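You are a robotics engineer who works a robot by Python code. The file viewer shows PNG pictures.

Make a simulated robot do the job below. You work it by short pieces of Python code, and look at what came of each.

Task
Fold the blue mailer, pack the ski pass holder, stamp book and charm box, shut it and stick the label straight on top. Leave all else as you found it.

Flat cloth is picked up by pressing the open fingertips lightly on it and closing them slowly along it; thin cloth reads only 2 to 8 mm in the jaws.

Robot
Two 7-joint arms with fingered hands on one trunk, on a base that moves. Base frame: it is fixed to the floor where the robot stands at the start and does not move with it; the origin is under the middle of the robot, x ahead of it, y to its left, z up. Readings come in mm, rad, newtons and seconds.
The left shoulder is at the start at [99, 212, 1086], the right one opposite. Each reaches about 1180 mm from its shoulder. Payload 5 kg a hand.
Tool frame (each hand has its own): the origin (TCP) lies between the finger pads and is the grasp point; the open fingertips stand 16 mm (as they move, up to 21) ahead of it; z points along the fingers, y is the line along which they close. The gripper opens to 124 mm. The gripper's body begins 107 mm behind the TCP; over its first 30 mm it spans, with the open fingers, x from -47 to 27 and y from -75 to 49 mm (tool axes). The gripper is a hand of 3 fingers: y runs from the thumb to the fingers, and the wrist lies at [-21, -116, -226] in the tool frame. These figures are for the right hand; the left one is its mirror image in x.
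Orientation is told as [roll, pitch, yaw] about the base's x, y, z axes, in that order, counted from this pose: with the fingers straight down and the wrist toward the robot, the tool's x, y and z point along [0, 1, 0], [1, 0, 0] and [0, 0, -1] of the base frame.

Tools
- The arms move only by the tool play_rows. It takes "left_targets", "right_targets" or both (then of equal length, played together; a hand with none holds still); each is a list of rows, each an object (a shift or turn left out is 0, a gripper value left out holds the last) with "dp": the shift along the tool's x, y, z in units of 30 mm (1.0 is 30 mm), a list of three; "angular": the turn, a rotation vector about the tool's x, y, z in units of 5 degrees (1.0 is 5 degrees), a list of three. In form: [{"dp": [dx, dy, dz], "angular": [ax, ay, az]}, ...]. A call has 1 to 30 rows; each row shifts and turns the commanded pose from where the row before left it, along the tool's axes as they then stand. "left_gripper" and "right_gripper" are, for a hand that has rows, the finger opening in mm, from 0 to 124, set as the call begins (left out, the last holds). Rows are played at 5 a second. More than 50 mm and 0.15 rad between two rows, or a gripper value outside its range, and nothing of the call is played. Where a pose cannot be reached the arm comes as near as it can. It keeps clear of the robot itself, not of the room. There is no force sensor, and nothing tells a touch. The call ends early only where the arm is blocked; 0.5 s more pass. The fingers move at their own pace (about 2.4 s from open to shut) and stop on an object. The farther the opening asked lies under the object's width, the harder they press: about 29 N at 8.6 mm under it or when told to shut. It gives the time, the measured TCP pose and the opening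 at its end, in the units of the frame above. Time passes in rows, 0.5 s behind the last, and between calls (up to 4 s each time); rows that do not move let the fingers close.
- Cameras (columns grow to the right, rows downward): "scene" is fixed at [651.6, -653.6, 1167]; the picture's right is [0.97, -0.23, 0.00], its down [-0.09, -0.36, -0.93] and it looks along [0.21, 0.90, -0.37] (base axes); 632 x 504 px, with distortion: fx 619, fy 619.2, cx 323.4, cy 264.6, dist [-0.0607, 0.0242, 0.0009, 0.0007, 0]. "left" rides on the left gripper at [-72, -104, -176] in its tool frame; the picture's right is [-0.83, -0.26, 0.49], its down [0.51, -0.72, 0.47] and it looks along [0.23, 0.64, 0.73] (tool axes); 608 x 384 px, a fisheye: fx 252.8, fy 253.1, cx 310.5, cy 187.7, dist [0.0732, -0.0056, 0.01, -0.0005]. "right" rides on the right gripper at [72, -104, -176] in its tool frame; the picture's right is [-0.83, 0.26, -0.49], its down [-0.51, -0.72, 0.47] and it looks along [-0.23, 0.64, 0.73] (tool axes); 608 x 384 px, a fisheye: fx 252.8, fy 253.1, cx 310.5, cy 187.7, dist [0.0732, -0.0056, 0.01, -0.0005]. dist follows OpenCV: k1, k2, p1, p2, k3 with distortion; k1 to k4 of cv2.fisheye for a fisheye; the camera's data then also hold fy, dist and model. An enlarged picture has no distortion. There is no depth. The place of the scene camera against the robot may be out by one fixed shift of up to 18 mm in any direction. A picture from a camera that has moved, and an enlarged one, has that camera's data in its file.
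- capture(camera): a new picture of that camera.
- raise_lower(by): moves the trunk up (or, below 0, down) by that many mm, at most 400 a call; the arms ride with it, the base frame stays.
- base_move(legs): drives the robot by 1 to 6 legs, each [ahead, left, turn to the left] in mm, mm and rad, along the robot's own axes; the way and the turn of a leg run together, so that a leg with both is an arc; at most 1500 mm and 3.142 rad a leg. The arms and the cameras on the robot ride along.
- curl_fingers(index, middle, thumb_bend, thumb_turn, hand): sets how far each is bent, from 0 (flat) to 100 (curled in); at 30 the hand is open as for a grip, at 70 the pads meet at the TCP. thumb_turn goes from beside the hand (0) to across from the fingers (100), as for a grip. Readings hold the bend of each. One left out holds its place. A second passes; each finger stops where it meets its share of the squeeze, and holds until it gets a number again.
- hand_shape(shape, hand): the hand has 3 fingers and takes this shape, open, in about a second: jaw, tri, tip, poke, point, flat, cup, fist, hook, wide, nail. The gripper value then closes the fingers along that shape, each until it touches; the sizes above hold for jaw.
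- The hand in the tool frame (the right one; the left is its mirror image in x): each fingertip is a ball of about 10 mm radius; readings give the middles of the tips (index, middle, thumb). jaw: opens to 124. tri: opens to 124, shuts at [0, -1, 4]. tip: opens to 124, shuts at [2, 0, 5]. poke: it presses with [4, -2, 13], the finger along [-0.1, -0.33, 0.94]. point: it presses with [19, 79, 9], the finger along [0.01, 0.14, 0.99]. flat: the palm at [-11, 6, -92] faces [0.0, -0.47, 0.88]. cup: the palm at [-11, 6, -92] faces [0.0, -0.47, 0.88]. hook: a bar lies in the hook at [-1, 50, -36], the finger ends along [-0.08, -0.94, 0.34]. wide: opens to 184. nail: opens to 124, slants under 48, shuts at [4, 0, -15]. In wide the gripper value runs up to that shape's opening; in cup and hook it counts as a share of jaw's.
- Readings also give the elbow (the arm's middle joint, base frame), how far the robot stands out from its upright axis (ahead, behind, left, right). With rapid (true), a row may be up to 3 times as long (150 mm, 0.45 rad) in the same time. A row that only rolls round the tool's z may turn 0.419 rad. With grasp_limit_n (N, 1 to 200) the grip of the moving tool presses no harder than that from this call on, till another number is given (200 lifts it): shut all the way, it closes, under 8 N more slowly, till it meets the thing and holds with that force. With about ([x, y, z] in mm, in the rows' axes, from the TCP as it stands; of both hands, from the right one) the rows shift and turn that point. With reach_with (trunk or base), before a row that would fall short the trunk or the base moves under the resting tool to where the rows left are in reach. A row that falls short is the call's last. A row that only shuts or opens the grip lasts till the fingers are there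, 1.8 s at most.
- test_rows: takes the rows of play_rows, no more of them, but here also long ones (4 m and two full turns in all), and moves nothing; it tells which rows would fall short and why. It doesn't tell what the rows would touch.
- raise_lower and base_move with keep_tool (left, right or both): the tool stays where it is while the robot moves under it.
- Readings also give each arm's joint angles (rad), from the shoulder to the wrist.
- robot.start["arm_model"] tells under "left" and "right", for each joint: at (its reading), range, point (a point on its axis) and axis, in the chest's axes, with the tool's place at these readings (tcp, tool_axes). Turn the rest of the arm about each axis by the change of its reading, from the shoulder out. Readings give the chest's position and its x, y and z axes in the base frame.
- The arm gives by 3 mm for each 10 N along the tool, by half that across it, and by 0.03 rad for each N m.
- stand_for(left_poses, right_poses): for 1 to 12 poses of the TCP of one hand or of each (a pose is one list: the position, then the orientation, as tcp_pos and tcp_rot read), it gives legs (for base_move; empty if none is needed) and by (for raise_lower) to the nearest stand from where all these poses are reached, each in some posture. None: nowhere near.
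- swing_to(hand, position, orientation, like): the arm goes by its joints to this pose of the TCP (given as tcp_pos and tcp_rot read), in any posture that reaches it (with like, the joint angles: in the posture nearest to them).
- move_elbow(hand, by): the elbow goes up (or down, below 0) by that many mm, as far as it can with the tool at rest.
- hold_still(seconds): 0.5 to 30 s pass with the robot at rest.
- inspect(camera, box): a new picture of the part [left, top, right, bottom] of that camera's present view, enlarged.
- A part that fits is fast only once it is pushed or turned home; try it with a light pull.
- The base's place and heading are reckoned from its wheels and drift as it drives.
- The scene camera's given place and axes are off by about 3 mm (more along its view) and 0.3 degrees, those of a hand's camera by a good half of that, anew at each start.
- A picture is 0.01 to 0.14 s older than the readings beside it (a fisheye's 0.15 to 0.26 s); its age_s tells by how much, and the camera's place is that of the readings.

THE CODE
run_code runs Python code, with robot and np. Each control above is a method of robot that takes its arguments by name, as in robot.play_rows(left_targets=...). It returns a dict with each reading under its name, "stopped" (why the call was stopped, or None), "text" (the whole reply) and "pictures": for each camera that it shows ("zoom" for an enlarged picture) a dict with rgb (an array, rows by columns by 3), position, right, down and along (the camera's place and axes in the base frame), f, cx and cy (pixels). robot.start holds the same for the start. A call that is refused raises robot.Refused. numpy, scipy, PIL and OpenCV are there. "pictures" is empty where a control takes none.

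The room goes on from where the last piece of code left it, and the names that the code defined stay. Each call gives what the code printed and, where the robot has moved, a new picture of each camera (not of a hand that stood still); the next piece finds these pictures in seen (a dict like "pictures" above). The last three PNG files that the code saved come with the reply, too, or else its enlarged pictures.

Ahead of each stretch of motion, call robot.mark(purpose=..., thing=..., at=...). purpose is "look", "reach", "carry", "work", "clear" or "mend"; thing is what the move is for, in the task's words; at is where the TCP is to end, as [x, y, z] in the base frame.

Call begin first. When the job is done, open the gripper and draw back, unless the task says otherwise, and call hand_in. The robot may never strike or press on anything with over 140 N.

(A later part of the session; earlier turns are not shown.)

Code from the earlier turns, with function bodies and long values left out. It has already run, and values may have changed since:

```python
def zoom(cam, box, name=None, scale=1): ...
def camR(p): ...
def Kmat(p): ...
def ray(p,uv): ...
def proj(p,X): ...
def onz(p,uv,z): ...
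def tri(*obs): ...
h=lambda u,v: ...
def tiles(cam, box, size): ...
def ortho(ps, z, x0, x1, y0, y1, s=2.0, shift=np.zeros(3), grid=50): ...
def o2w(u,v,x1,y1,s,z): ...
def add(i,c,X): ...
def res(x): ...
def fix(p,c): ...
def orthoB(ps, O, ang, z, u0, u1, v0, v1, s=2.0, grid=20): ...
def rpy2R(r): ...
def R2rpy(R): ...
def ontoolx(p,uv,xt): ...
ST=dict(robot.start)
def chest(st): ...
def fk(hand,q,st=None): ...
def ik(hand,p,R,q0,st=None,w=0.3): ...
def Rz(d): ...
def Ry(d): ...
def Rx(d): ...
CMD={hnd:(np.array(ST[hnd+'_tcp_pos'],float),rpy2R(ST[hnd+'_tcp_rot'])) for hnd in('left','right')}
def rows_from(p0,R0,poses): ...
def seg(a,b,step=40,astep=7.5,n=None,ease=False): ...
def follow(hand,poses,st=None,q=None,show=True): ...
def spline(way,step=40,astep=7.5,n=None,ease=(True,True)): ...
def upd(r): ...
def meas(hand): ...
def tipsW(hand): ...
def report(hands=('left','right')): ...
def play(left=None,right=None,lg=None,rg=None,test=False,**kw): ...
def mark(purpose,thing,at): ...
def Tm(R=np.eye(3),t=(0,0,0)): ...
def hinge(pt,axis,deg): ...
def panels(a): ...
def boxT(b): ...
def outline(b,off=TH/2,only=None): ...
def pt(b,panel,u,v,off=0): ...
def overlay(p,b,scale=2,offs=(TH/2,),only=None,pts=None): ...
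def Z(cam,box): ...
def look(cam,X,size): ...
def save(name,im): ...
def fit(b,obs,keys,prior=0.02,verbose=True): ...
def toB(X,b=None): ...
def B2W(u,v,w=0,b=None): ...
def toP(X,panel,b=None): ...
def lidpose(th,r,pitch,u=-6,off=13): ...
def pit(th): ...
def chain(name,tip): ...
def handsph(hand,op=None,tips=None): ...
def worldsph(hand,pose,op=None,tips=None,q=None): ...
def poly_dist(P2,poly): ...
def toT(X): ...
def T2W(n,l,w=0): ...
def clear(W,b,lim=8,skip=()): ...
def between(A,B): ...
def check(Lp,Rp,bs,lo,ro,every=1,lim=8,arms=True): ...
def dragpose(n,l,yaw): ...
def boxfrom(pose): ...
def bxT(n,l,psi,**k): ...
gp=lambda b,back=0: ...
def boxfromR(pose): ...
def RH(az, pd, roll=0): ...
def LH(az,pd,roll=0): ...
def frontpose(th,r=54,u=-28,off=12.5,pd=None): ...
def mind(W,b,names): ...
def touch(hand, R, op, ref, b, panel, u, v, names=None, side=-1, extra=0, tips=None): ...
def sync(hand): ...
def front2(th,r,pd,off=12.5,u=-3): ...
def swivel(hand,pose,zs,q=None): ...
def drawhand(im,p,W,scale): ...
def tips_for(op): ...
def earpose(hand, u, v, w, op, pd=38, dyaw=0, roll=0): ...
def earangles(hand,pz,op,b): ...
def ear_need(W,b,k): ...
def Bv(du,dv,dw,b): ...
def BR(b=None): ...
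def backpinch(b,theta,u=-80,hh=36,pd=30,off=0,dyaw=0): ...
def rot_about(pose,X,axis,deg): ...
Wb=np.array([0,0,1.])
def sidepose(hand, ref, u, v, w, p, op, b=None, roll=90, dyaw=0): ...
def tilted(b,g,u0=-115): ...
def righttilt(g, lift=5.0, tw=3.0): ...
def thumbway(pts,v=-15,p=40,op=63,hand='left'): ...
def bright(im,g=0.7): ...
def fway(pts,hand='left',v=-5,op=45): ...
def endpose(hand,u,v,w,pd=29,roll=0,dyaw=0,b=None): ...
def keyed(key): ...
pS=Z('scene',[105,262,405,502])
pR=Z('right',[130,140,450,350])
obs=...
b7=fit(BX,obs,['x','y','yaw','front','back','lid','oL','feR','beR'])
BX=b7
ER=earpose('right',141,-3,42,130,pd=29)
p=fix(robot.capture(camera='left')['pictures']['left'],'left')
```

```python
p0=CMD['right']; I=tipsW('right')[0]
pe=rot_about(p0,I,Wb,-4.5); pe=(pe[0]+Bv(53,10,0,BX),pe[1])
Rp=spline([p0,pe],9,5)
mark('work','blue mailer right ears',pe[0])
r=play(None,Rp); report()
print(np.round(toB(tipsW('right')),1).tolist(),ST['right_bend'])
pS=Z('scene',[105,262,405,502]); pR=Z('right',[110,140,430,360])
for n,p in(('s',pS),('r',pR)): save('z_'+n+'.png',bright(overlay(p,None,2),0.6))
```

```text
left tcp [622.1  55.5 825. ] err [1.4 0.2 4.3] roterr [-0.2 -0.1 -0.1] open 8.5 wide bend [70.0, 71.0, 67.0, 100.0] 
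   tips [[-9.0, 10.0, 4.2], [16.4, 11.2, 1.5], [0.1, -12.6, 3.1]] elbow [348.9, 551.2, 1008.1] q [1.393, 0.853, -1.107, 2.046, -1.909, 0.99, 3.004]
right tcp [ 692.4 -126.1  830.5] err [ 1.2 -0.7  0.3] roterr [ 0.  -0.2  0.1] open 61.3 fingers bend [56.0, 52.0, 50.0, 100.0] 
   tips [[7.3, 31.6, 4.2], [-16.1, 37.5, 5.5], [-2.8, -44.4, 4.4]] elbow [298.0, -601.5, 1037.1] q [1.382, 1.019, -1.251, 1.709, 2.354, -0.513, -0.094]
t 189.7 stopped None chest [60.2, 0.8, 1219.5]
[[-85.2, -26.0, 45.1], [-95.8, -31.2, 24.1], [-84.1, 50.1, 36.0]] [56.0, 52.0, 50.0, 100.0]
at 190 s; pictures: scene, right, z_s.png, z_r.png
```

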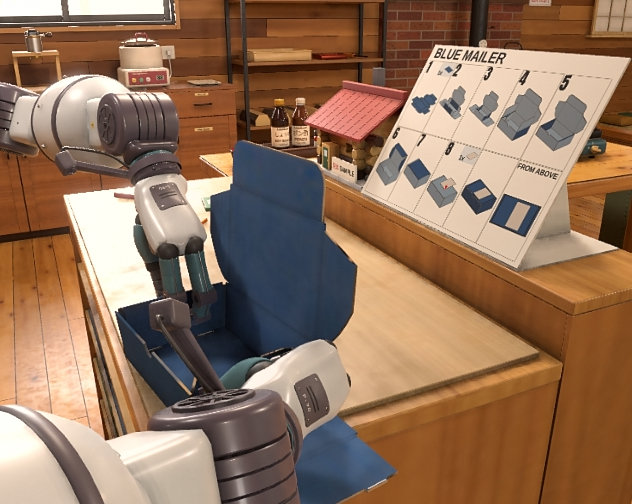

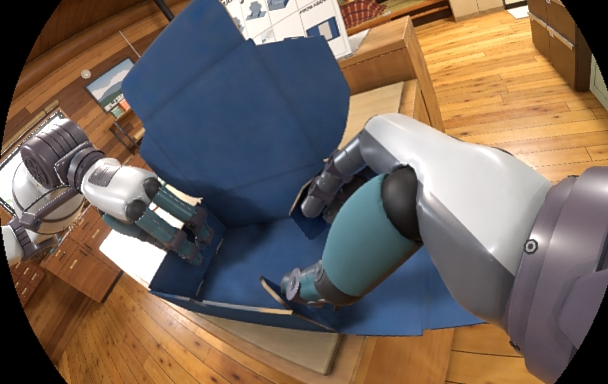

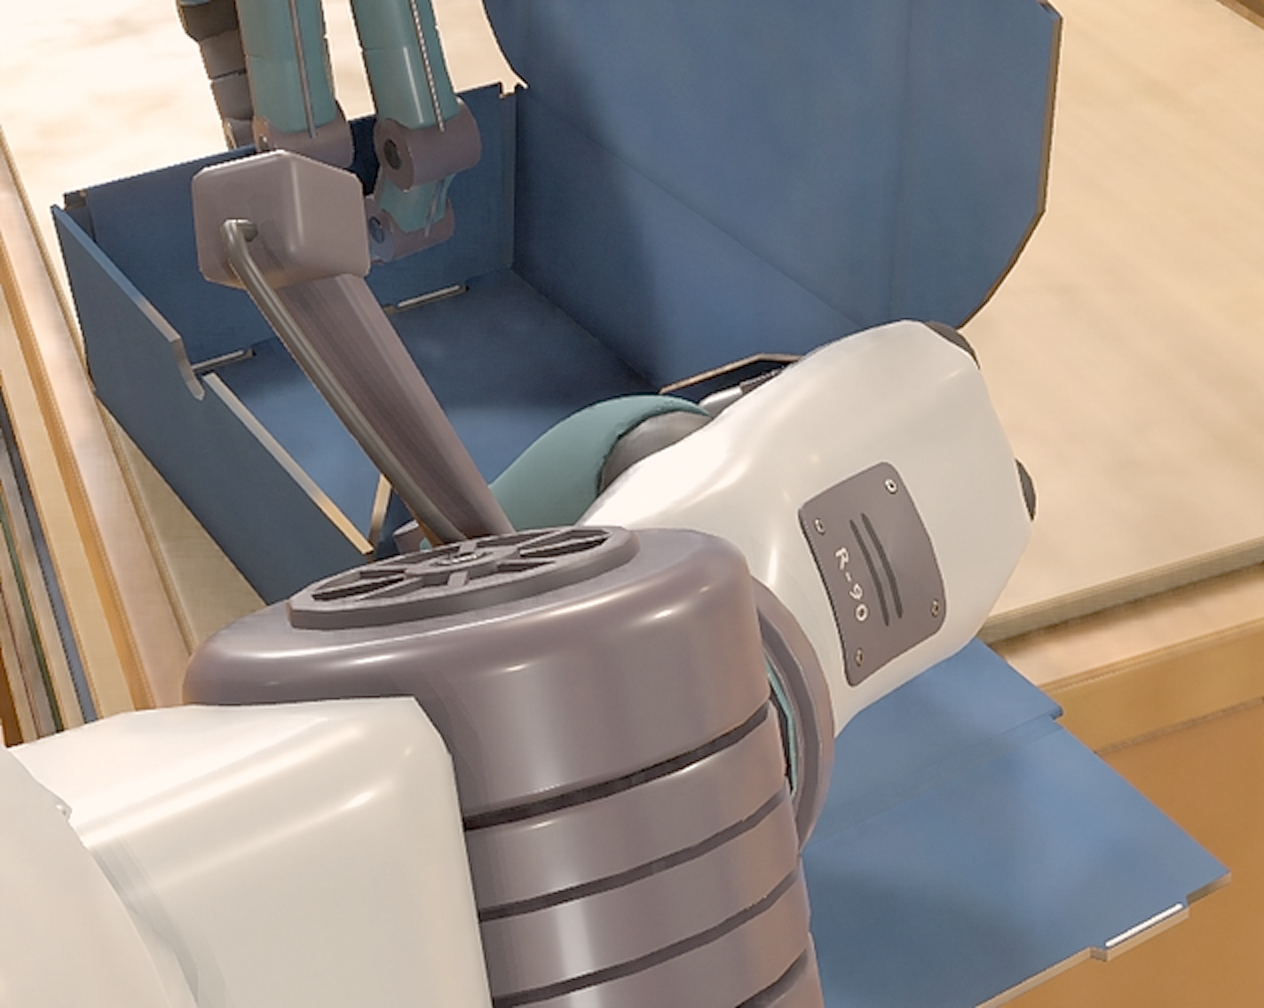

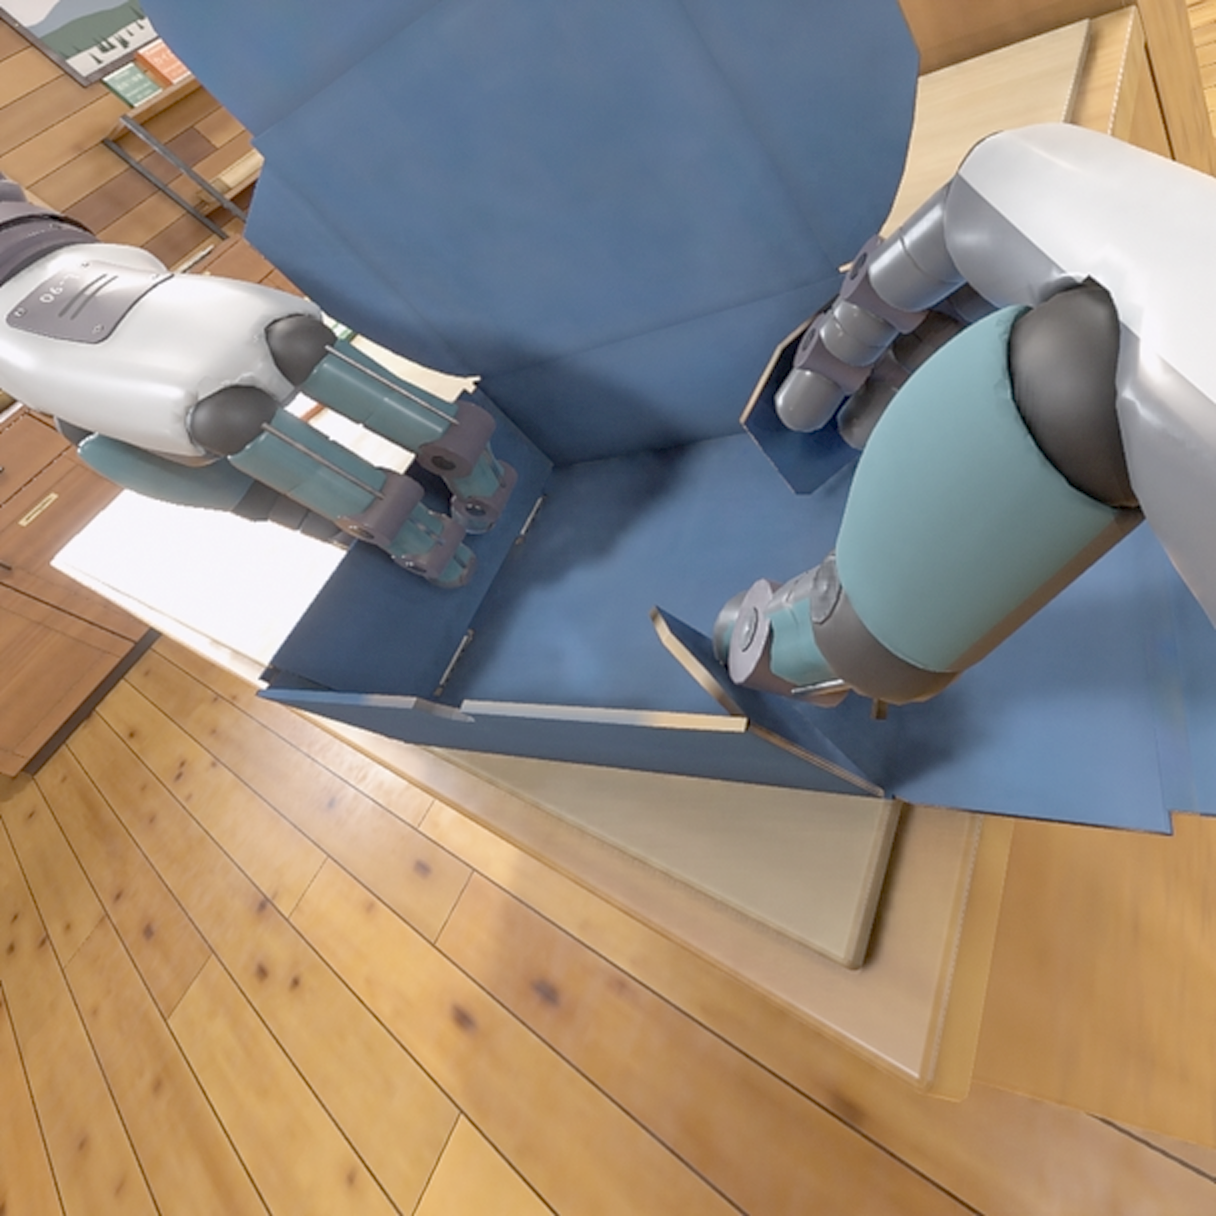

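```python
obs=[(pS,'front',105,129,-1,(51,207)),(pS,'front',-105,129,-1,(362,555)),(pS,'front',11,129,-1,(172,343)),(pS,'front',-11,129,-1,(204,378)),(pS,'base',99.3,21,1,(257,355)),(pS,'base',99.3,-49,1,(470,290)),(pS,'oL',171.5,67.7,-1,(62,195)),(pS,'oL',108,67.7,-1,(93,392)),(pS,'back',105,-129,1,(517,88)),(pS,'iR',-239,-61,1,(1230,873)),(pS,'oR',-171.5,-67.7,1,(1063,711)),(pS,'beR',-167.3,-111.7,0,(662,390)),(pS,'beR',-142,-124.8,0,(762,355)),
(pR,'front',105,129,1,(259,689)),(pR,'front',-105,129,1,(747,717)),(pR,'back',105,-129,1,(479,378)),(pR,'lid',97.5,-258,1,(252,141)),(pR,'base',-101.6,49,1,(879,718)),(pR,'oR',-171.5,67.7,1,(1171,833)),(pR,'feR',-167.3,111.7,0,(654,608)),(pR,'beR',-142,-124.8,0,(779,347)),(pR,'beR',-167.3,-111.7,0,(743,423))]
b7=fit(dict(BX,feR=130,beR=130),obs,['x','y','yaw','front','back','lid','oL','feR','beR'])
BX=b7; YW=BX['yaw']; Ub=BR()@np.array([1.,0,0]); Vb=BR()@np.array([0,1.,0])
print(np.round(toB(tipsW('right')),1).tolist(),np.round(toB(tipsW('left')),1).tolist())
WL=worldsph('left',meas('left'),tips=ST['left_fingertips'],q=np.array(ST['left_joint angles']))
q0=np.array(ST['right_joint angles'])
def tippose(hand,which,X,R,op=None,tips=None):
    T=tips_for(op) if tips is None else np.array(tips,float)*([1,1,1] if hand=='right' else [-1,1,1])
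    r=T[which] if which!='f' else (T[0]+T[1])/2
    if hand=='left': r=r*[-1,1,1]
    return (np.asarray(X,float)-R@r,R)
for az in(0,-20,-40,-60):
  for pd,roll in((45,0),(55,0),(55,30),(65,30),(55,60),(65,60)):
    R=RH(YW+az,pd,roll); pz=tippose('right',2,B2W(102.5,42,76),R,op=61)
    q,e=ik('right',*pz,q0); W=worldsph('right',pz,61,q=q)
    print(az,pd,roll,np.round(toB(W[[9,19],:3])).tolist(),between(WL,W),{k:v for k,v in clear(W,BX,8).items() if not k.endswith('L:thumb')},np.round(q,1),round(e))
```

```text
{'x': 660.2, 'y': -42.5, 'yaw': 112.4, 'front': 84.9, 'back': 84.0, 'lid': 0.2, 'oL': 90.4, 'feR': 148.6, 'beR': 132.2} res [0.4 0.7 0.8 0.5 0.5 0.9 0.8 0.7 1.1 1.2 1.1 0.3 0.8 0.7 0.9 4.8 0.9 1.4 0.7 0.  1.4 0. ]
[[-84.2, -29.8, 45.1], [-94.8, -35.2, 24.1], [-84.5, 46.3, 36.0]] [[94.9, 6.8, 31.6], [93.9, -18.6, 34.3], [117.5, -2.3, 31.4]]
0 45 0 [[110.0, -39.0, 83.0], [92.0, -39.0, 65.0]] (6, 'palm', 'index') {'lid:middle': -2, 'beL:middle': -1, 'oL:index': 7, 'oL:middle': 3, 'sL:index': 7, 'sL:middle': -2, 'iL:index': 7, 'iL:middle': -2} [ 1.4  0.8 -1.2  2.   1.1 -0.7  1. ] 0
0 55 0 [[110.0, -39.0, 81.0], [90.0, -39.0, 67.0]] (-3, 'palm', 'index') {'lid:middle': -1, 'beL:middle': 2, 'oL:index': 6, 'oL:middle': 5, 'sL:index': 6, 'sL:middle': 0, 'iL:index': 6, 'iL:middle': 0} [ 1.4  0.8 -1.2  2.1  1.  -0.8  1.1] 0
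0 55 30 [[143.0, -24.0, 104.0], [125.0, -36.0, 91.0]] (-22, 'palm', 'index') {} [ 1.5  0.8 -1.2  2.   1.5 -0.6  0.2] 0
0 65 30 [[147.0, -24.0, 97.0], [127.0, -36.0, 87.0]] (-24, 'palm', 'index') {} [ 1.5  0.8 -1.2  2.   1.2 -0.8  0.4] 0
0 55 60 [[164.0, 9.0, 119.0], [154.0, -12.0, 112.0]] (-27, 'thumb', 'index') {} [ 1.5  0.8 -1.2  1.9  2.1 -0.7 -0.7] 0
0 65 60 [[171.0, 9.0, 108.0], [160.0, -12.0, 102.0]] (-21, 'palm', 'index') {} [ 1.5  0.7 -1.2  1.9  1.8 -0.8 -0.5] 0
-20 45 0 [[81.0, -37.0, 83.0], [65.0, -31.0, 65.0]] (-9, 'middle', 'middle') {} [ 1.3  0.8 -1.2  2.2  0.6 -0.8  1.6] 0
-20 55 0 [[82.0, -37.0, 81.0], [63.0, -30.0, 67.0]] (-10, 'middle', 'middle') {} [ 1.4  0.8 -1.2  2.2  0.6 -1.   1.6] 0
-20 55 30 [[118.0, -34.0, 104.0], [97.0, -39.0, 91.0]] (-20, 'palm', 'index') {} [ 1.4  0.9 -1.3  2.2  0.7 -0.6  1.1] 0
-20 65 30 [[121.0, -35.0, 97.0], [99.0, -40.0, 87.0]] (-16, 'palm', 'index') {} [ 1.5  0.8 -1.2  2.2  0.7 -0.8  1. ] 0
-20 55 60 [[149.0, -10.0, 119.0], [133.0, -27.0, 112.0]] (-24, 'palm', 'middle') {} [ 1.4  0.8 -1.2  2.1  1.5 -0.4 -0. ] 0
-20 65 60 [[155.0, -12.0, 108.0], [138.0, -29.0, 102.0]] (-23, 'palm', 'middle') {} [ 1.5  0.8 -1.2  2.1  1.2 -0.6  0.1] 0
-40 45 0 [[56.0, -25.0, 83.0], [43.0, -14.0, 65.0]] (-13, 'middle', 'index') {} [ 2.4  0.5 -2.6  2.3  2.9  1.   0.2] 31
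-40 55 0 [[56.0, -25.0, 81.0], [41.0, -12.0, 67.0]] (-14, 'middle', 'index') {} [ 2.4  0.6 -2.6  2.3  2.9  1.   0.1] 59
-40 55 30 [[91.0, -34.0, 104.0], [70.0, -33.0, 91.0]] (-11, 'palm', 'index') {} [ 1.3  0.8 -1.2  2.3  0.3 -0.9  1.5] 0
-40 65 30 [[94.0, -37.0, 97.0], [71.0, -34.0, 87.0]] (-14, 'palm', 'index') {} [ 1.4  0.7 -1.2  2.3  0.4 -1.1  1.4] 0
-40 55 60 [[129.0, -23.0, 119.0], [107.0, -33.0, 112.0]] (-21, 'palm', 'index') {} [ 1.3  0.8 -1.1  2.2  0.5 -0.6  0.9] 0
-40 65 60 [[134.0, -27.0, 108.0], [111.0, -36.0, 102.0]] (-24, 'palm', 'index') {} [ 1.4  0.8 -1.2  2.2  0.6 -0.8  0.8] 0
-60 45 0 [[36.0, -5.0, 83.0], [27.0, 10.0, 65.0]] (5, 'middle', 'index') {} [ 0.5 -0.  -0.4  2.4  2.9  1.4 -1.9] 0
-60 55 0 [[36.0, -5.0, 81.0], [26.0, 12.0, 67.0]] (4, 'middle', 'index') {} [ 0.7  0.1 -0.5  2.3  2.9  1.7 -1.8] 0
-60 55 30 [[65.0, -26.0, 104.0], [46.0, -17.0, 91.0]] (-12, 'middle', 'index') {} [ 1.3  0.7 -1.3  2.3  0.  -1.4  1.8] 0
-60 65 30 [[67.0, -29.0, 97.0], [47.0, -19.0, 87.0]] (-10, 'middle', 'index') {} [ 1.4  0.7 -1.3  2.3  0.2 -1.5  1.7] 0
-60 55 60 [[105.0, -28.0, 119.0], [81.0, -30.0, 112.0]] (-23, 'palm', 'index') {} [ 1.2  0.8 -1.2  2.3  0.  -0.9  1.3] 0
-60 65 60 [[108.0, -34.0, 108.0], [84.0, -35.0, 102.0]] (-20, 'palm', 'index') {} [ 1.4  0.7 -1.2  2.3  0.2 -1.1  1.2] 0
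at 190 s; pictures: none, as the robot has not moved
```

```python
tR=ST['right_fingertips']
p0=CMD['right']; I=tipsW('right')[0]
for dy,du,dv in((-10,7,-8),(-14,8,-8),(-14,10,-10)):
    pe=rot_about(p0,I,Wb,dy); pe=(pe[0]+Bv(du,dv,0,BX),pe[1]); W=worldsph('right',pe,tips=tR)
    def need(k):
        a=175
        while a>100 and mind(W,dict(BX,**{k:a}),[k])[0]>=-1: a-=1
        return a+1,mind(W,dict(BX,**{k:a}),[k])[1]
    print(dy,du,dv,np.round(toB(W[[9,19,29],:3])).tolist(),need('feR'),need('beR'),clear(W,BX,4,skip=('feR','beR')))
for az in(0,-15,-30,-45):
  for pd,roll in((45,0),(60,0),(72,0),(60,25),(72,25)):
    R=RH(YW+az,pd,roll); pz=tippose('right',1,B2W(102.5,45,76),R,op=61)
    q,e=ik('right',*pz,q0); W=worldsph('right',pz,61,q=q)
    print(az,pd,roll,np.round(toB(W[[9,29],:3])).tolist(),between(WL,W),{k:v for k,v in clear(W,BX,8).items() if not k.endswith('L:middle')},np.round(q,1),round(e))
```

```text
-10 7 -8 [[-76.0, -37.0, 45.0], [-87.0, -41.0, 24.0], [-63.0, 38.0, 36.0]] (159, 'feR:thumb') (146, 'beR:index') {'front:thumb': 2}
-14 8 -8 [[-75.0, -38.0, 45.0], [-87.0, -40.0, 24.0], [-57.0, 37.0, 36.0]] (167, 'feR:thumb') (147, 'beR:index') {'front:thumb': 0}
-14 10 -10 [[-73.0, -40.0, 45.0], [-85.0, -42.0, 24.0], [-55.0, 35.0, 36.0]] (162, 'feR:thumb') (151, 'beR:index') {'front:thumb': 1}
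0 45 0 [[120.0, 45.0, 95.0], [113.0, 127.0, 90.0]] (-10, 'index', 'middle') {} [ 1.4  1.  -1.2  2.3  1.  -0.7  1.1] 0
0 60 0 [[124.0, 45.0, 90.0], [115.0, 127.0, 87.0]] (-9, 'index', 'middle') {} [ 1.4  0.9 -1.2  2.3  0.8 -1.   1.2] 0
0 72 0 [[126.0, 45.0, 86.0], [117.0, 127.0, 84.0]] (-8, 'palm', 'middle') {} [ 1.4  0.8 -1.2  2.3  0.7 -1.2  1.2] 0
0 60 25 [[122.0, 56.0, 89.0], [84.0, 126.0, 69.0]] (-5, 'palm', 'middle') {} [ 1.4  0.9 -1.2  2.2  1.2 -0.6  0.5] 0
0 72 25 [[124.0, 56.0, 85.0], [83.0, 126.0, 73.0]] (-8, 'palm', 'middle') {} [ 1.4  0.9 -1.2  2.3  1.  -0.9  0.6] 0
-15 45 0 [[119.0, 41.0, 95.0], [133.0, 122.0, 90.0]] (1, 'index', 'middle') {} [ 1.3  0.9 -1.2  2.4  0.5 -0.8  1.6] 0
-15 60 0 [[123.0, 40.0, 90.0], [136.0, 121.0, 87.0]] (-3, 'index', 'middle') {} [ 1.4  0.8 -1.2  2.4  0.6 -1.2  1.5] 0
-15 72 0 [[125.0, 39.0, 86.0], [138.0, 120.0, 84.0]] (-2, 'index', 'middle') {} [ 1.4  0.7 -1.2  2.4  0.5 -1.5  1.5] 0
-15 60 25 [[124.0, 50.0, 89.0], [106.0, 128.0, 69.0]] (-1, 'palm', 'middle') {} [ 1.4  0.9 -1.3  2.3  0.7 -0.7  1.1] 0
-15 72 25 [[126.0, 50.0, 85.0], [104.0, 128.0, 73.0]] (-5, 'palm', 'middle') {} [ 1.4  0.8 -1.2  2.4  0.7 -1.   1. ] 0
-30 45 0 [[117.0, 37.0, 95.0], [152.0, 111.0, 90.0]] (8, 'palm', 'index') {} [ 2.4  0.5 -2.6  2.4  2.9  1.   0.1] 21
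-30 60 0 [[121.0, 35.0, 90.0], [155.0, 109.0, 87.0]] (-1, 'palm', 'index') {} [ 1.4  0.7 -1.2  2.4  0.4 -1.5  1.8] 0
-30 72 0 [[123.0, 34.0, 86.0], [156.0, 109.0, 84.0]] (-3, 'palm', 'index') {} [ 1.4  0.6 -1.3  2.4  0.4 -1.7  1.7] 0
-30 60 25 [[124.0, 45.0, 89.0], [127.0, 124.0, 69.0]] (4, 'index', 'middle') {} [ 1.3  0.9 -1.2  2.4  0.3 -1.   1.4] 0
-30 72 25 [[126.0, 44.0, 85.0], [126.0, 125.0, 73.0]] (-3, 'palm', 'middle') {} [ 1.4  0.8 -1.2  2.4  0.4 -1.3  1.3] 0
-45 45 0 [[115.0, 33.0, 95.0], [168.0, 96.0, 90.0]] (12, 'palm', 'index') {} [ 0.3 -0.4 -0.4  2.5  2.9  1.4 -2.5] 16
-45 60 0 [[118.0, 30.0, 90.0], [170.0, 94.0, 87.0]] (2, 'palm', 'index') {} [ 1.4  0.6 -1.3  2.4  0.2 -1.7  2. ] 0
-45 72 0 [[119.0, 29.0, 86.0], [171.0, 93.0, 84.0]] (-4, 'palm', 'index') {} [ 1.4  0.5 -1.3  2.3  0.4 -1.9  1.9] 0
-45 60 25 [[124.0, 39.0, 89.0], [147.0, 115.0, 69.0]] (8, 'palm', 'index') {} [ 1.3  0.7 -1.3  2.5  0.1 -1.3  1.7] 0
-45 72 25 [[125.0, 38.0, 85.0], [146.0, 116.0, 73.0]] (1, 'palm', 'middle') {} [ 1.4  0.6 -1.3  2.4  0.3 -1.6  1.6] 0
at 190 s; pictures: none, as the robot has not moved
```

```python
res=[]
bq=dict(BX,feR=80,beR=80)
for op in(0,61):
 for which in(0,1):
  for az in(10,0,-10,-20,-30,-40):
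   for pd in(30,38,46,54,62):
    for roll in(0,30,60,80,100,120):
        R=RH(YW+az,pd,roll); pz=tippose('right',which,B2W(102.5,48,76),R,op=op)
        W=worldsph('right',pz,op); d=between(WL,W)[0]
        if d<6: continue
        cl=clear(W,bq,4); name=('index','middle')[which]
        bad={k:v for k,v in cl.items() if not(k.endswith('L:'+name))}
        if any(v<2 for v in bad.values()) or min([0]+list(cl.values()))<-3: continue
        q,e=ik('right',*pz,q0)
        if e>1 or q[3]>2.42: continue
        W=worldsph('right',pz,op,q=q); d2=between(WL,W)
        res.append((d2[0],op,name,az,pd,roll,np.round(q,1).tolist(),bad,d2[1:]))
res.sort(key=lambda x:-x[0])
for x in res[:28]: print(x)
```

```text
(27, 61, 'middle', -40, 30, 80, [0.8, 0.9, -0.8, 2.1, 2.9, -0.3, -2.0], {}, ('index', 'middle'))
(26, 61, 'middle', -30, 30, 80, [0.9, 0.9, -1.0, 2.0, 2.9, -0.5, -1.9], {}, ('index', 'middle'))
(26, 61, 'middle', -40, 46, 100, [1.2, 1.0, -1.2, 2.1, 2.4, -0.3, -1.6], {'oL:index': 2, 'sL:index': 3}, ('palm', 'middle'))
(25, 61, 'middle', -40, 38, 80, [0.9, 0.9, -1.0, 2.1, 2.6, -0.2, -1.6], {}, ('palm', 'middle'))
(23, 61, 'middle', -20, 30, 80, [1.1, 0.9, -1.1, 1.9, 2.9, -0.7, -1.8], {}, ('index', 'middle'))
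(22, 61, 'middle', -30, 38, 80, [1.1, 1.0, -1.1, 2.0, 2.8, -0.4, -1.8], {}, ('palm', 'middle'))
(22, 61, 'middle', -40, 30, 60, [0.6, 0.8, -0.7, 2.2, 2.1, -0.0, -1.0], {}, ('index', 'middle'))
(22, 61, 'middle', -40, 38, 60, [1.2, 1.0, -1.4, 2.2, 2.1, 0.3, -0.8], {}, ('index', 'middle'))
(22, 61, 'middle', -40, 54, 100, [1.3, 1.0, -1.3, 2.1, 2.0, -0.4, -1.1], {'oL:index': 2, 'sL:index': 3}, ('palm', 'middle'))
(20, 61, 'middle', -30, 30, 60, [0.8, 0.9, -0.9, 2.1, 2.9, -0.2, -1.6], {}, ('index', 'middle'))
(20, 61, 'middle', -40, 46, 80, [1.2, 1.0, -1.3, 2.2, 1.5, -0.0, -0.4], {}, ('palm', 'middle'))
(19, 61, 'middle', -20, 38, 80, [1.2, 0.9, -1.2, 1.9, 2.8, -0.6, -1.7], {}, ('palm', 'middle'))
(19, 61, 'middle', -40, 62, 100, [1.4, 1.0, -1.3, 2.1, 1.6, -0.5, -0.7], {'oL:index': 2, 'sL:index': 4}, ('palm', 'middle'))
(18, 61, 'middle', -30, 38, 60, [1.0, 1.0, -1.1, 2.2, 2.3, -0.1, -1.1], {}, ('index', 'middle'))
(18, 61, 'middle', -40, 30, 30, [1.2, 1.0, -1.4, 2.3, 2.5, 0.7, -0.7], {}, ('index', 'middle'))
(17, 61, 'middle', -30, 46, 80, [1.2, 1.0, -1.2, 2.1, 2.4, -0.3, -1.3], {}, ('palm', 'middle'))
(17, 61, 'middle', -40, 38, 30, [1.2, 0.9, -1.4, 2.4, 2.7, 0.7, -1.0], {}, ('index', 'middle'))
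(16, 61, 'middle', -20, 30, 60, [1.0, 0.9, -1.0, 2.0, 2.9, -0.4, -1.6], {}, ('index', 'middle'))
(16, 61, 'middle', -40, 46, 60, [1.3, 1.0, -1.5, 2.3, 2.7, 0.4, -1.4], {}, ('palm', 'middle'))
(15, 0, 'middle', -40, 30, 0, [2.0, 0.8, -2.2, 2.4, 2.9, 1.1, -0.1], {}, ('index', 'middle'))
(15, 61, 'middle', -10, 38, 80, [1.3, 0.9, -1.2, 1.8, 2.7, -0.8, -1.6], {}, ('palm', 'middle'))
(15, 61, 'middle', -20, 38, 60, [1.1, 1.0, -1.2, 2.1, 2.7, -0.3, -1.4], {}, ('palm', 'middle'))
(15, 61, 'middle', -20, 46, 80, [1.3, 1.0, -1.2, 2.0, 2.5, -0.5, -1.4], {}, ('palm', 'middle'))
(15, 61, 'middle', -40, 54, 80, [1.2, 1.0, -1.2, 2.2, 1.0, -0.3, 0.1], {}, ('palm', 'middle'))
(14, 61, 'index', -20, 46, 0, [1.2, 0.9, -1.2, 2.4, 0.4, -0.9, 1.7], {'iL:middle': 4}, ('index', 'index'))
(14, 61, 'middle', -30, 30, 0, [1.9, 0.9, -2.0, 2.4, 2.9, 0.9, -0.3], {}, ('index', 'middle'))
(14, 61, 'middle', -30, 30, 30, [1.2, 1.0, -1.4, 2.3, 2.4, 0.4, -0.7], {}, ('index', 'middle'))
(13, 0, 'middle', -40, 30, 30, [1.2, 0.9, -1.4, 2.3, 2.5, 0.6, -0.8], {}, ('index', 'middle'))
at 190 s; pictures: none, as the robot has not moved
```

```python
pe=rot_about(p0,I,Wb,-10); pe=(pe[0]+Bv(9,-10,0,BX),pe[1])
R1=spline([p0,pe],4,3)
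Rt=RH(YW-34,52,86)
def presspose(w,u=102.5,v=46): return tippose('right',1,B2W(u,v,w),Rt,tips=tR)
R2=spline([pe,(p0[0]+Bv(-25,0,22,BX),p0[1]),(B2W(-85,25,95),RH(YW-12,36,25)),(B2W(10,62,108),RH(YW-28,48,70)),presspose(112,u=90,v=52),presspose(84)],22,8)
print(len(R1),len(R2))
q=q0.copy()
for i,pz in enumerate(R2):
    q,e=ik('right',*pz,q); W=worldsph('right',pz,tips=tR,q=q); bb=dict(BX,feR=150 if i<1 else 110 if i<3 else 80,beR=150 if i<1 else 110 if i<3 else 80)
    print(i,np.round(toB(W[[9,19,29],:3])).tolist(),between(WL,W),clear(W,bb,8),round(e))
print(np.round(q,2)); play(None,R1+R2,test=True)
```

```text
6 17
0 [[-83.0, -38.0, 48.0], [-94.0, -41.0, 27.0], [-72.0, 38.0, 39.0]] (123, 'middle', 'index') {'front:thumb': 7, 'back:middle': 4, 'feR:thumb': -1, 'beR:index': 5, 'beR:middle': 4} 0
1 [[-99.0, -34.0, 55.0], [-111.0, -38.0, 34.0], [-93.0, 43.0, 47.0]] (138, 'middle', 'index') {'feR:thumb': -11, 'beR:index': -4, 'beR:middle': 4} 0
2 [[-108.0, -29.0, 69.0], [-119.0, -35.0, 48.0], [-108.0, 47.0, 59.0]] (144, 'middle', 'index') {'feR:thumb': -1, 'beR:index': 7} 0
3 [[-101.0, -23.0, 85.0], [-112.0, -31.0, 65.0], [-104.0, 51.0, 66.0]] (137, 'middle', 'index') {'front:thumb': 8, 'feR:thumb': -6, 'beR:middle': -7} 0
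4 [[-88.0, -13.0, 101.0], [-100.0, -23.0, 83.0], [-95.0, 59.0, 74.0]] (126, 'middle', 'index') {'front:thumb': 4, 'feR:thumb': 5} 0
5 [[-74.0, -2.0, 111.0], [-87.0, -15.0, 95.0], [-85.0, 66.0, 77.0]] (115, 'middle', 'index') {'front:thumb': 3} 0
6 [[-56.0, 7.0, 117.0], [-70.0, -8.0, 103.0], [-73.0, 71.0, 77.0]] (100, 'middle', 'index') {'front:thumb': 2} 0
7 [[-35.0, 17.0, 121.0], [-49.0, 0.0, 111.0], [-59.0, 76.0, 78.0]] (84, 'middle', 'index') {'front:thumb': 3} 0
8 [[-14.0, 26.0, 125.0], [-27.0, 8.0, 117.0], [-43.0, 80.0, 78.0]] (66, 'index', 'index') {'front:thumb': 5} 0
9 [[8.0, 35.0, 127.0], [-5.0, 16.0, 121.0], [-27.0, 83.0, 78.0]] (48, 'index', 'index') {'front:thumb': 7} 0
10 [[30.0, 45.0, 128.0], [17.0, 24.0, 125.0], [-11.0, 86.0, 78.0]] (35, 'index', 'index') {} 0
11 [[50.0, 54.0, 126.0], [38.0, 33.0, 125.0], [5.0, 93.0, 77.0]] (20, 'index', 'middle') {} 0
12 [[69.0, 64.0, 123.0], [58.0, 43.0, 123.0], [22.0, 100.0, 74.0]] (14, 'index', 'middle') {} 0
13 [[89.0, 73.0, 117.0], [78.0, 51.0, 118.0], [39.0, 105.0, 69.0]] (13, 'palm', 'middle') {} 0
14 [[105.0, 72.0, 105.0], [95.0, 50.0, 106.0], [52.0, 102.0, 58.0]] (13, 'palm', 'middle') {} 0
15 [[111.0, 69.0, 91.0], [101.0, 47.0, 92.0], [58.0, 99.0, 43.0]] (13, 'palm', 'middle') {} 0
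16 [[113.0, 68.0, 84.0], [103.0, 46.0, 85.0], [60.0, 98.0, 37.0]] (13, 'palm', 'middle') {'sL:middle': 8, 'iL:middle': 8} 0
[ 1.3  1.  -1.3  2.1  2.  -0.3 -0.9]
every row is in reach
right fingertips at the last pose, as now bent (base frame): [[555.0, 36.0, 874.0], [579.0, 35.0, 876.0], [545.0, -21.0, 829.0]]
at 190 s; pictures: scene
```

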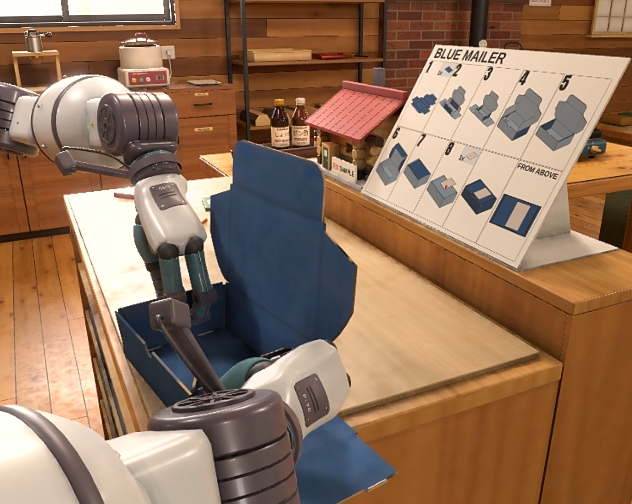

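```python
R2=spline([pe,(p0[0]+Bv(-22,-2,25,BX),p0[1]),(p0[0]+Bv(-26,0,60,BX),RH(YW-8,32,8)),(B2W(-70,35,115),RH(YW-16,38,35)),(B2W(10,68,116),RH(YW-28,48,70)),presspose(112,u=90,v=53),presspose(83)],22,8)
q=q0.copy()
for i,pz in enumerate(R2):
    q,e=ik('right',*pz,q); W=worldsph('right',pz,tips=tR,q=q); bb=dict(BX,feR=150 if i<1 else 110 if i<3 else 80,beR=150 if i<1 else 110 if i<3 else 80)
    print(i,between(WL,W)[0],clear(W,bb,8),end='; ')
mark('work','blue mailer right ears',pe[0])
r=play(None,R1)
print(np.round(toB(tipsW('right')),1).tolist())
pR0=Z('right',[110,140,430,360])
mark('reach','blue mailer left wall top',R2[-1][0])
r=play(None,R2); report()
print(np.round(toB(tipsW('right')),1).tolist())
pS=Z('scene',[85,225,385,465]); pL=Z('left',[250,60,450,260])
for n,p in(('r',pR0),('s',pS),('l',pL)): save('z_'+n+'.png',bright(overlay(p,None,2),0.6))
```

```text
0 123 {'front:thumb': 6, 'back:middle': 4, 'feR:thumb': -2, 'beR:index': 6, 'beR:middle': 4}; 1 136 {'feR:thumb': -11, 'beR:index': -5, 'beR:middle': 3}; 2 143 {'feR:thumb': -2}; 3 146 {'beR:middle': 5}; 4 146 {}; 5 134 {}; 6 118 {}; 7 102 {}; 8 85 {}; 9 66 {}; 10 50 {}; 11 36 {}; 12 23 {}; 13 17 {}; 14 14 {}; 15 14 {}; 16 13 {}; 17 13 {'sL:middle': 7, 'iL:middle': 7}; [[-76.1, -39.3, 46.6], [-88.0, -44.7, 25.6], [-61.4, 35.6, 38.7]]
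left tcp [622.4  55.8 824.9] err [1.7 0.5 4.2] roterr [-0.2 -0.2 -0. ] open 8.8 wide bend [70.0, 71.0, 67.0, 100.0] 
   tips [[-9.0, 10.0, 4.2], [14.7, 9.8, 1.4], [0.1, -12.6, 3.1]] elbow [348.9, 551.2, 1008.1] q [1.393, 0.853, -1.108, 2.044, -1.909, 0.988, 3.005]
right tcp [553.2   8.1 856.9] err [-0.6  1.   0.7] roterr [ 0.  -0.2 -0. ] open 56.5 fingers bend [56.0, 52.0, 53.0, 100.0] 
   tips [[7.3, 31.6, 4.2], [-16.1, 38.1, 5.0], [-1.7, -39.0, 3.9]] elbow [282.1, -592.1, 1003.4] q [1.239, 0.986, -1.173, 2.135, 1.881, -0.332, -0.852]
t 195.9 stopped None chest [60.1, 0.9, 1220.0]
[[113.5, 68.3, 83.5], [103.8, 46.1, 86.0], [64.7, 96.2, 40.0]]
at 196 s; pictures: scene, right, z_r.png, z_s.png, z_l.png
```

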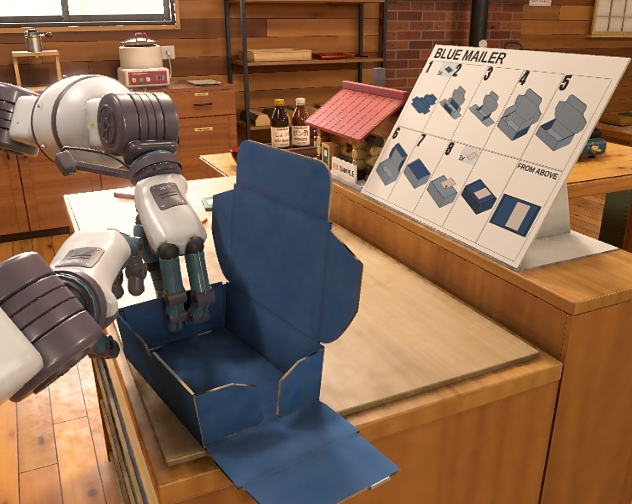

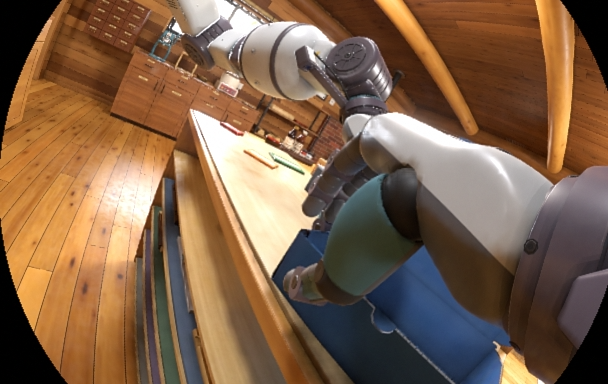

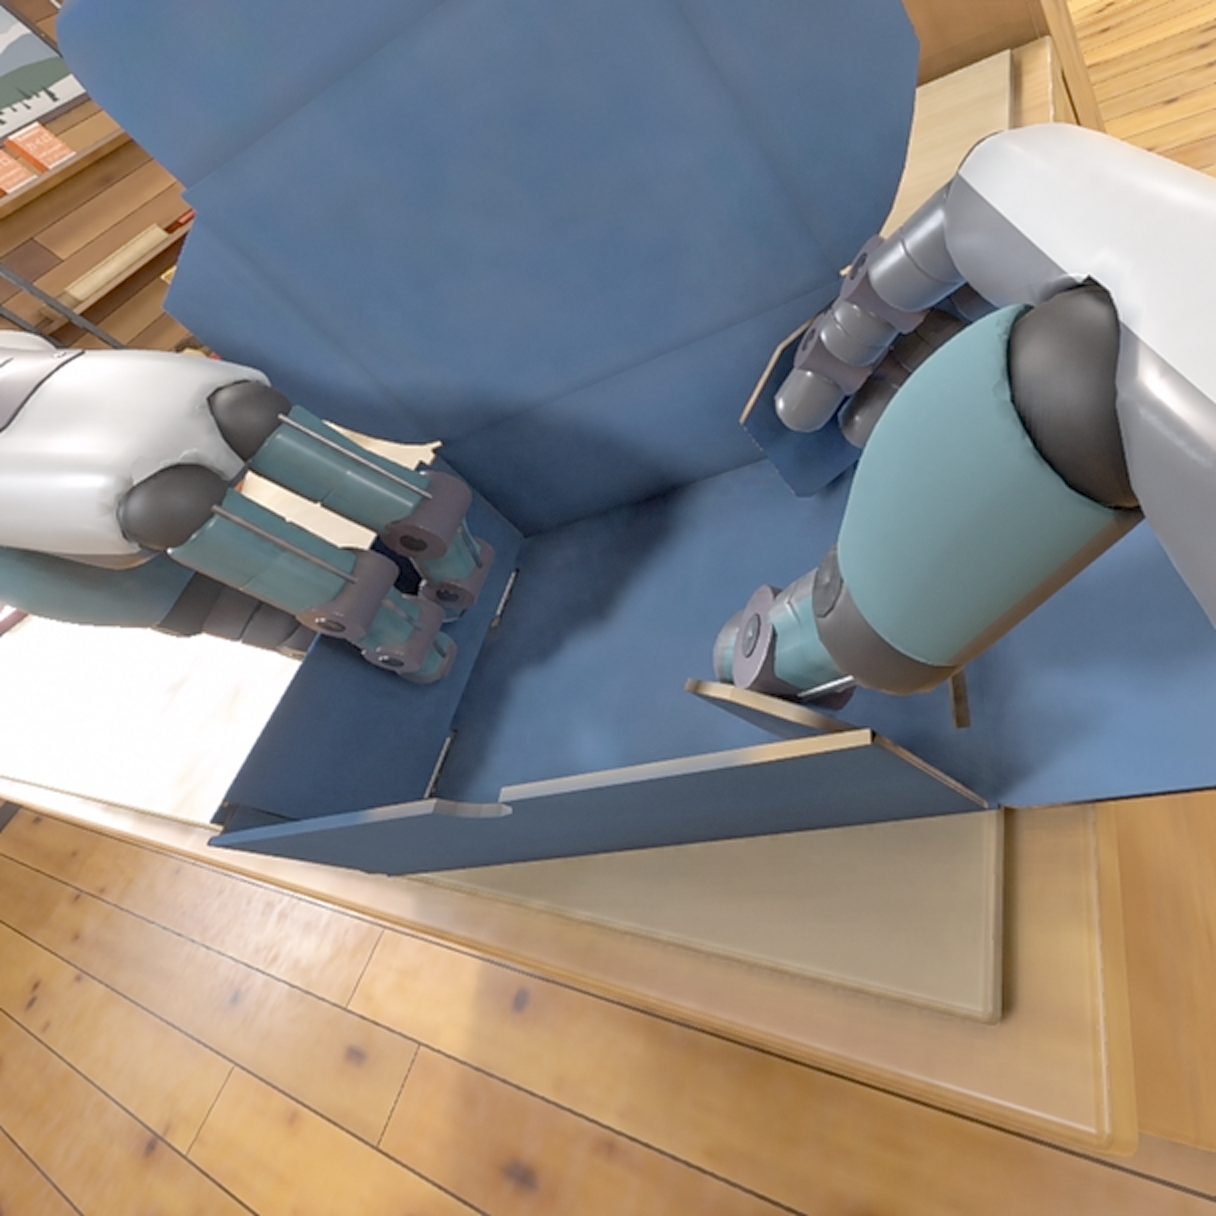

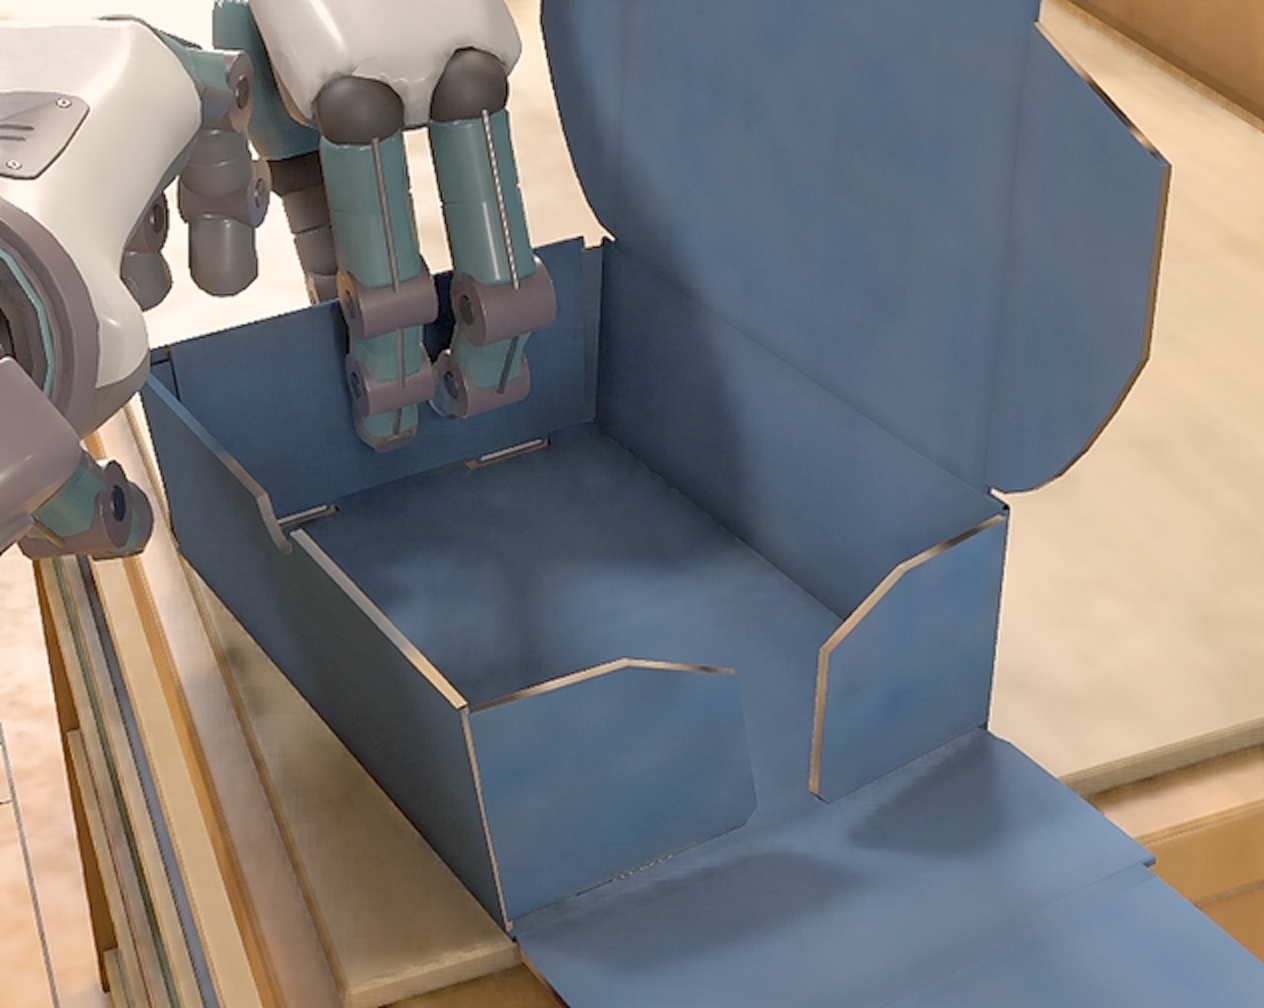

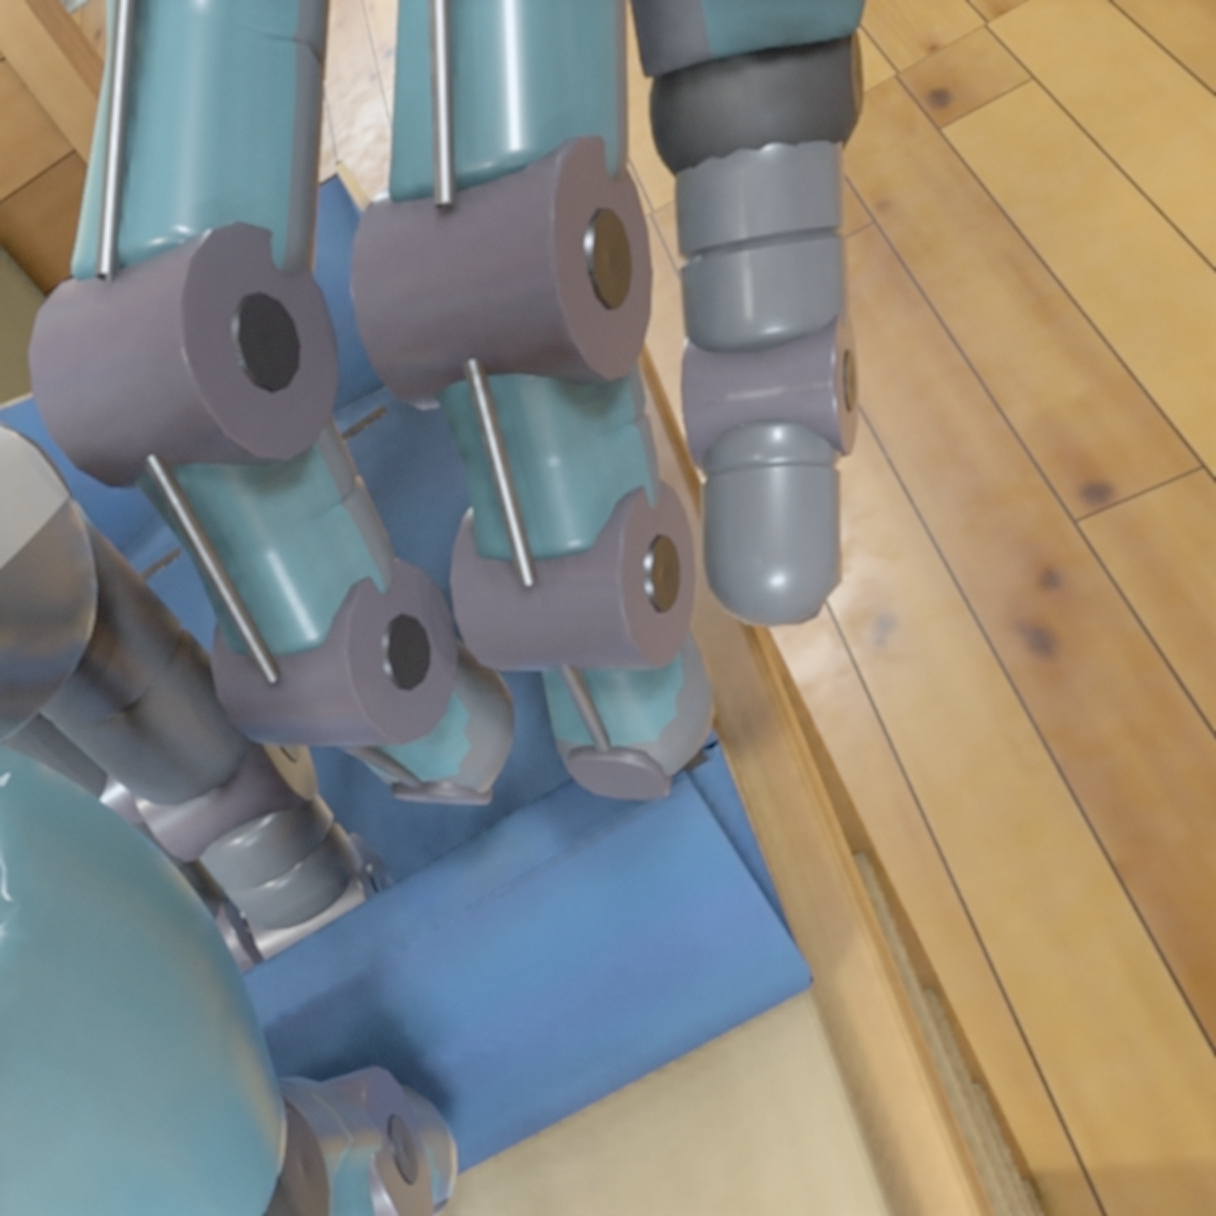

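```python
tR=ST['right_fingertips']; Rt=RH(YW-34,52,77)
Rp=spline([CMD['right'],presspose(76,u=102.5),presspose(66,u=102.5)],3,3)
print(len(Rp),np.round(toB(worldsph('right',Rp[-1],tips=tR)[[9,19,29],:3])).tolist(),between(WL,worldsph('right',Rp[-1],tips=tR)))
mark('work','blue mailer left tabs',Rp[-1][0])
r=play(None,Rp); report()
print(np.round(toB(tipsW('right')),1).tolist())
pS=Z('scene',[125,270,255,374]); save('z_s.png',bright(overlay(pS,None,2),0.55))
```

```text
8 [[115.0, 67.0, 67.0], [102.0, 46.0, 67.0], [73.0, 104.0, 24.0]] (15, 'palm', 'middle')
left tcp [622.3  55.9 824.8] err [1.6 0.6 4.1] roterr [-0.2 -0.2 -0. ] open 8.8 wide bend [70.0, 71.0, 67.0, 100.0] 
   tips [[-9.0, 10.0, 4.2], [14.7, 9.8, 1.4], [0.1, -12.6, 3.1]] elbow [348.9, 551.2, 1008.1] q [1.393, 0.852, -1.108, 2.044, -1.909, 0.988, 3.004]
right tcp [549.2  12.6 849. ] err [0.3 1.9 8.5] roterr [ 0.8 -1.1 -0.3] open 56.7 fingers bend [56.0, 52.0, 53.0, 100.0] 
   tips [[7.3, 31.6, 4.2], [-16.1, 38.1, 5.0], [-1.7, -39.0, 3.9]] elbow [295.0, -601.1, 1027.8] q [1.36, 1.021, -1.375, 2.173, 1.531, -0.126, -0.391]
t 198.1 stopped None chest [58.3, 0.1, 1220.3]
[[116.4, 66.1, 76.4], [103.9, 45.3, 76.8], [74.4, 102.5, 31.9]]
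at 198 s; pictures: scene, right, z_s.png
```

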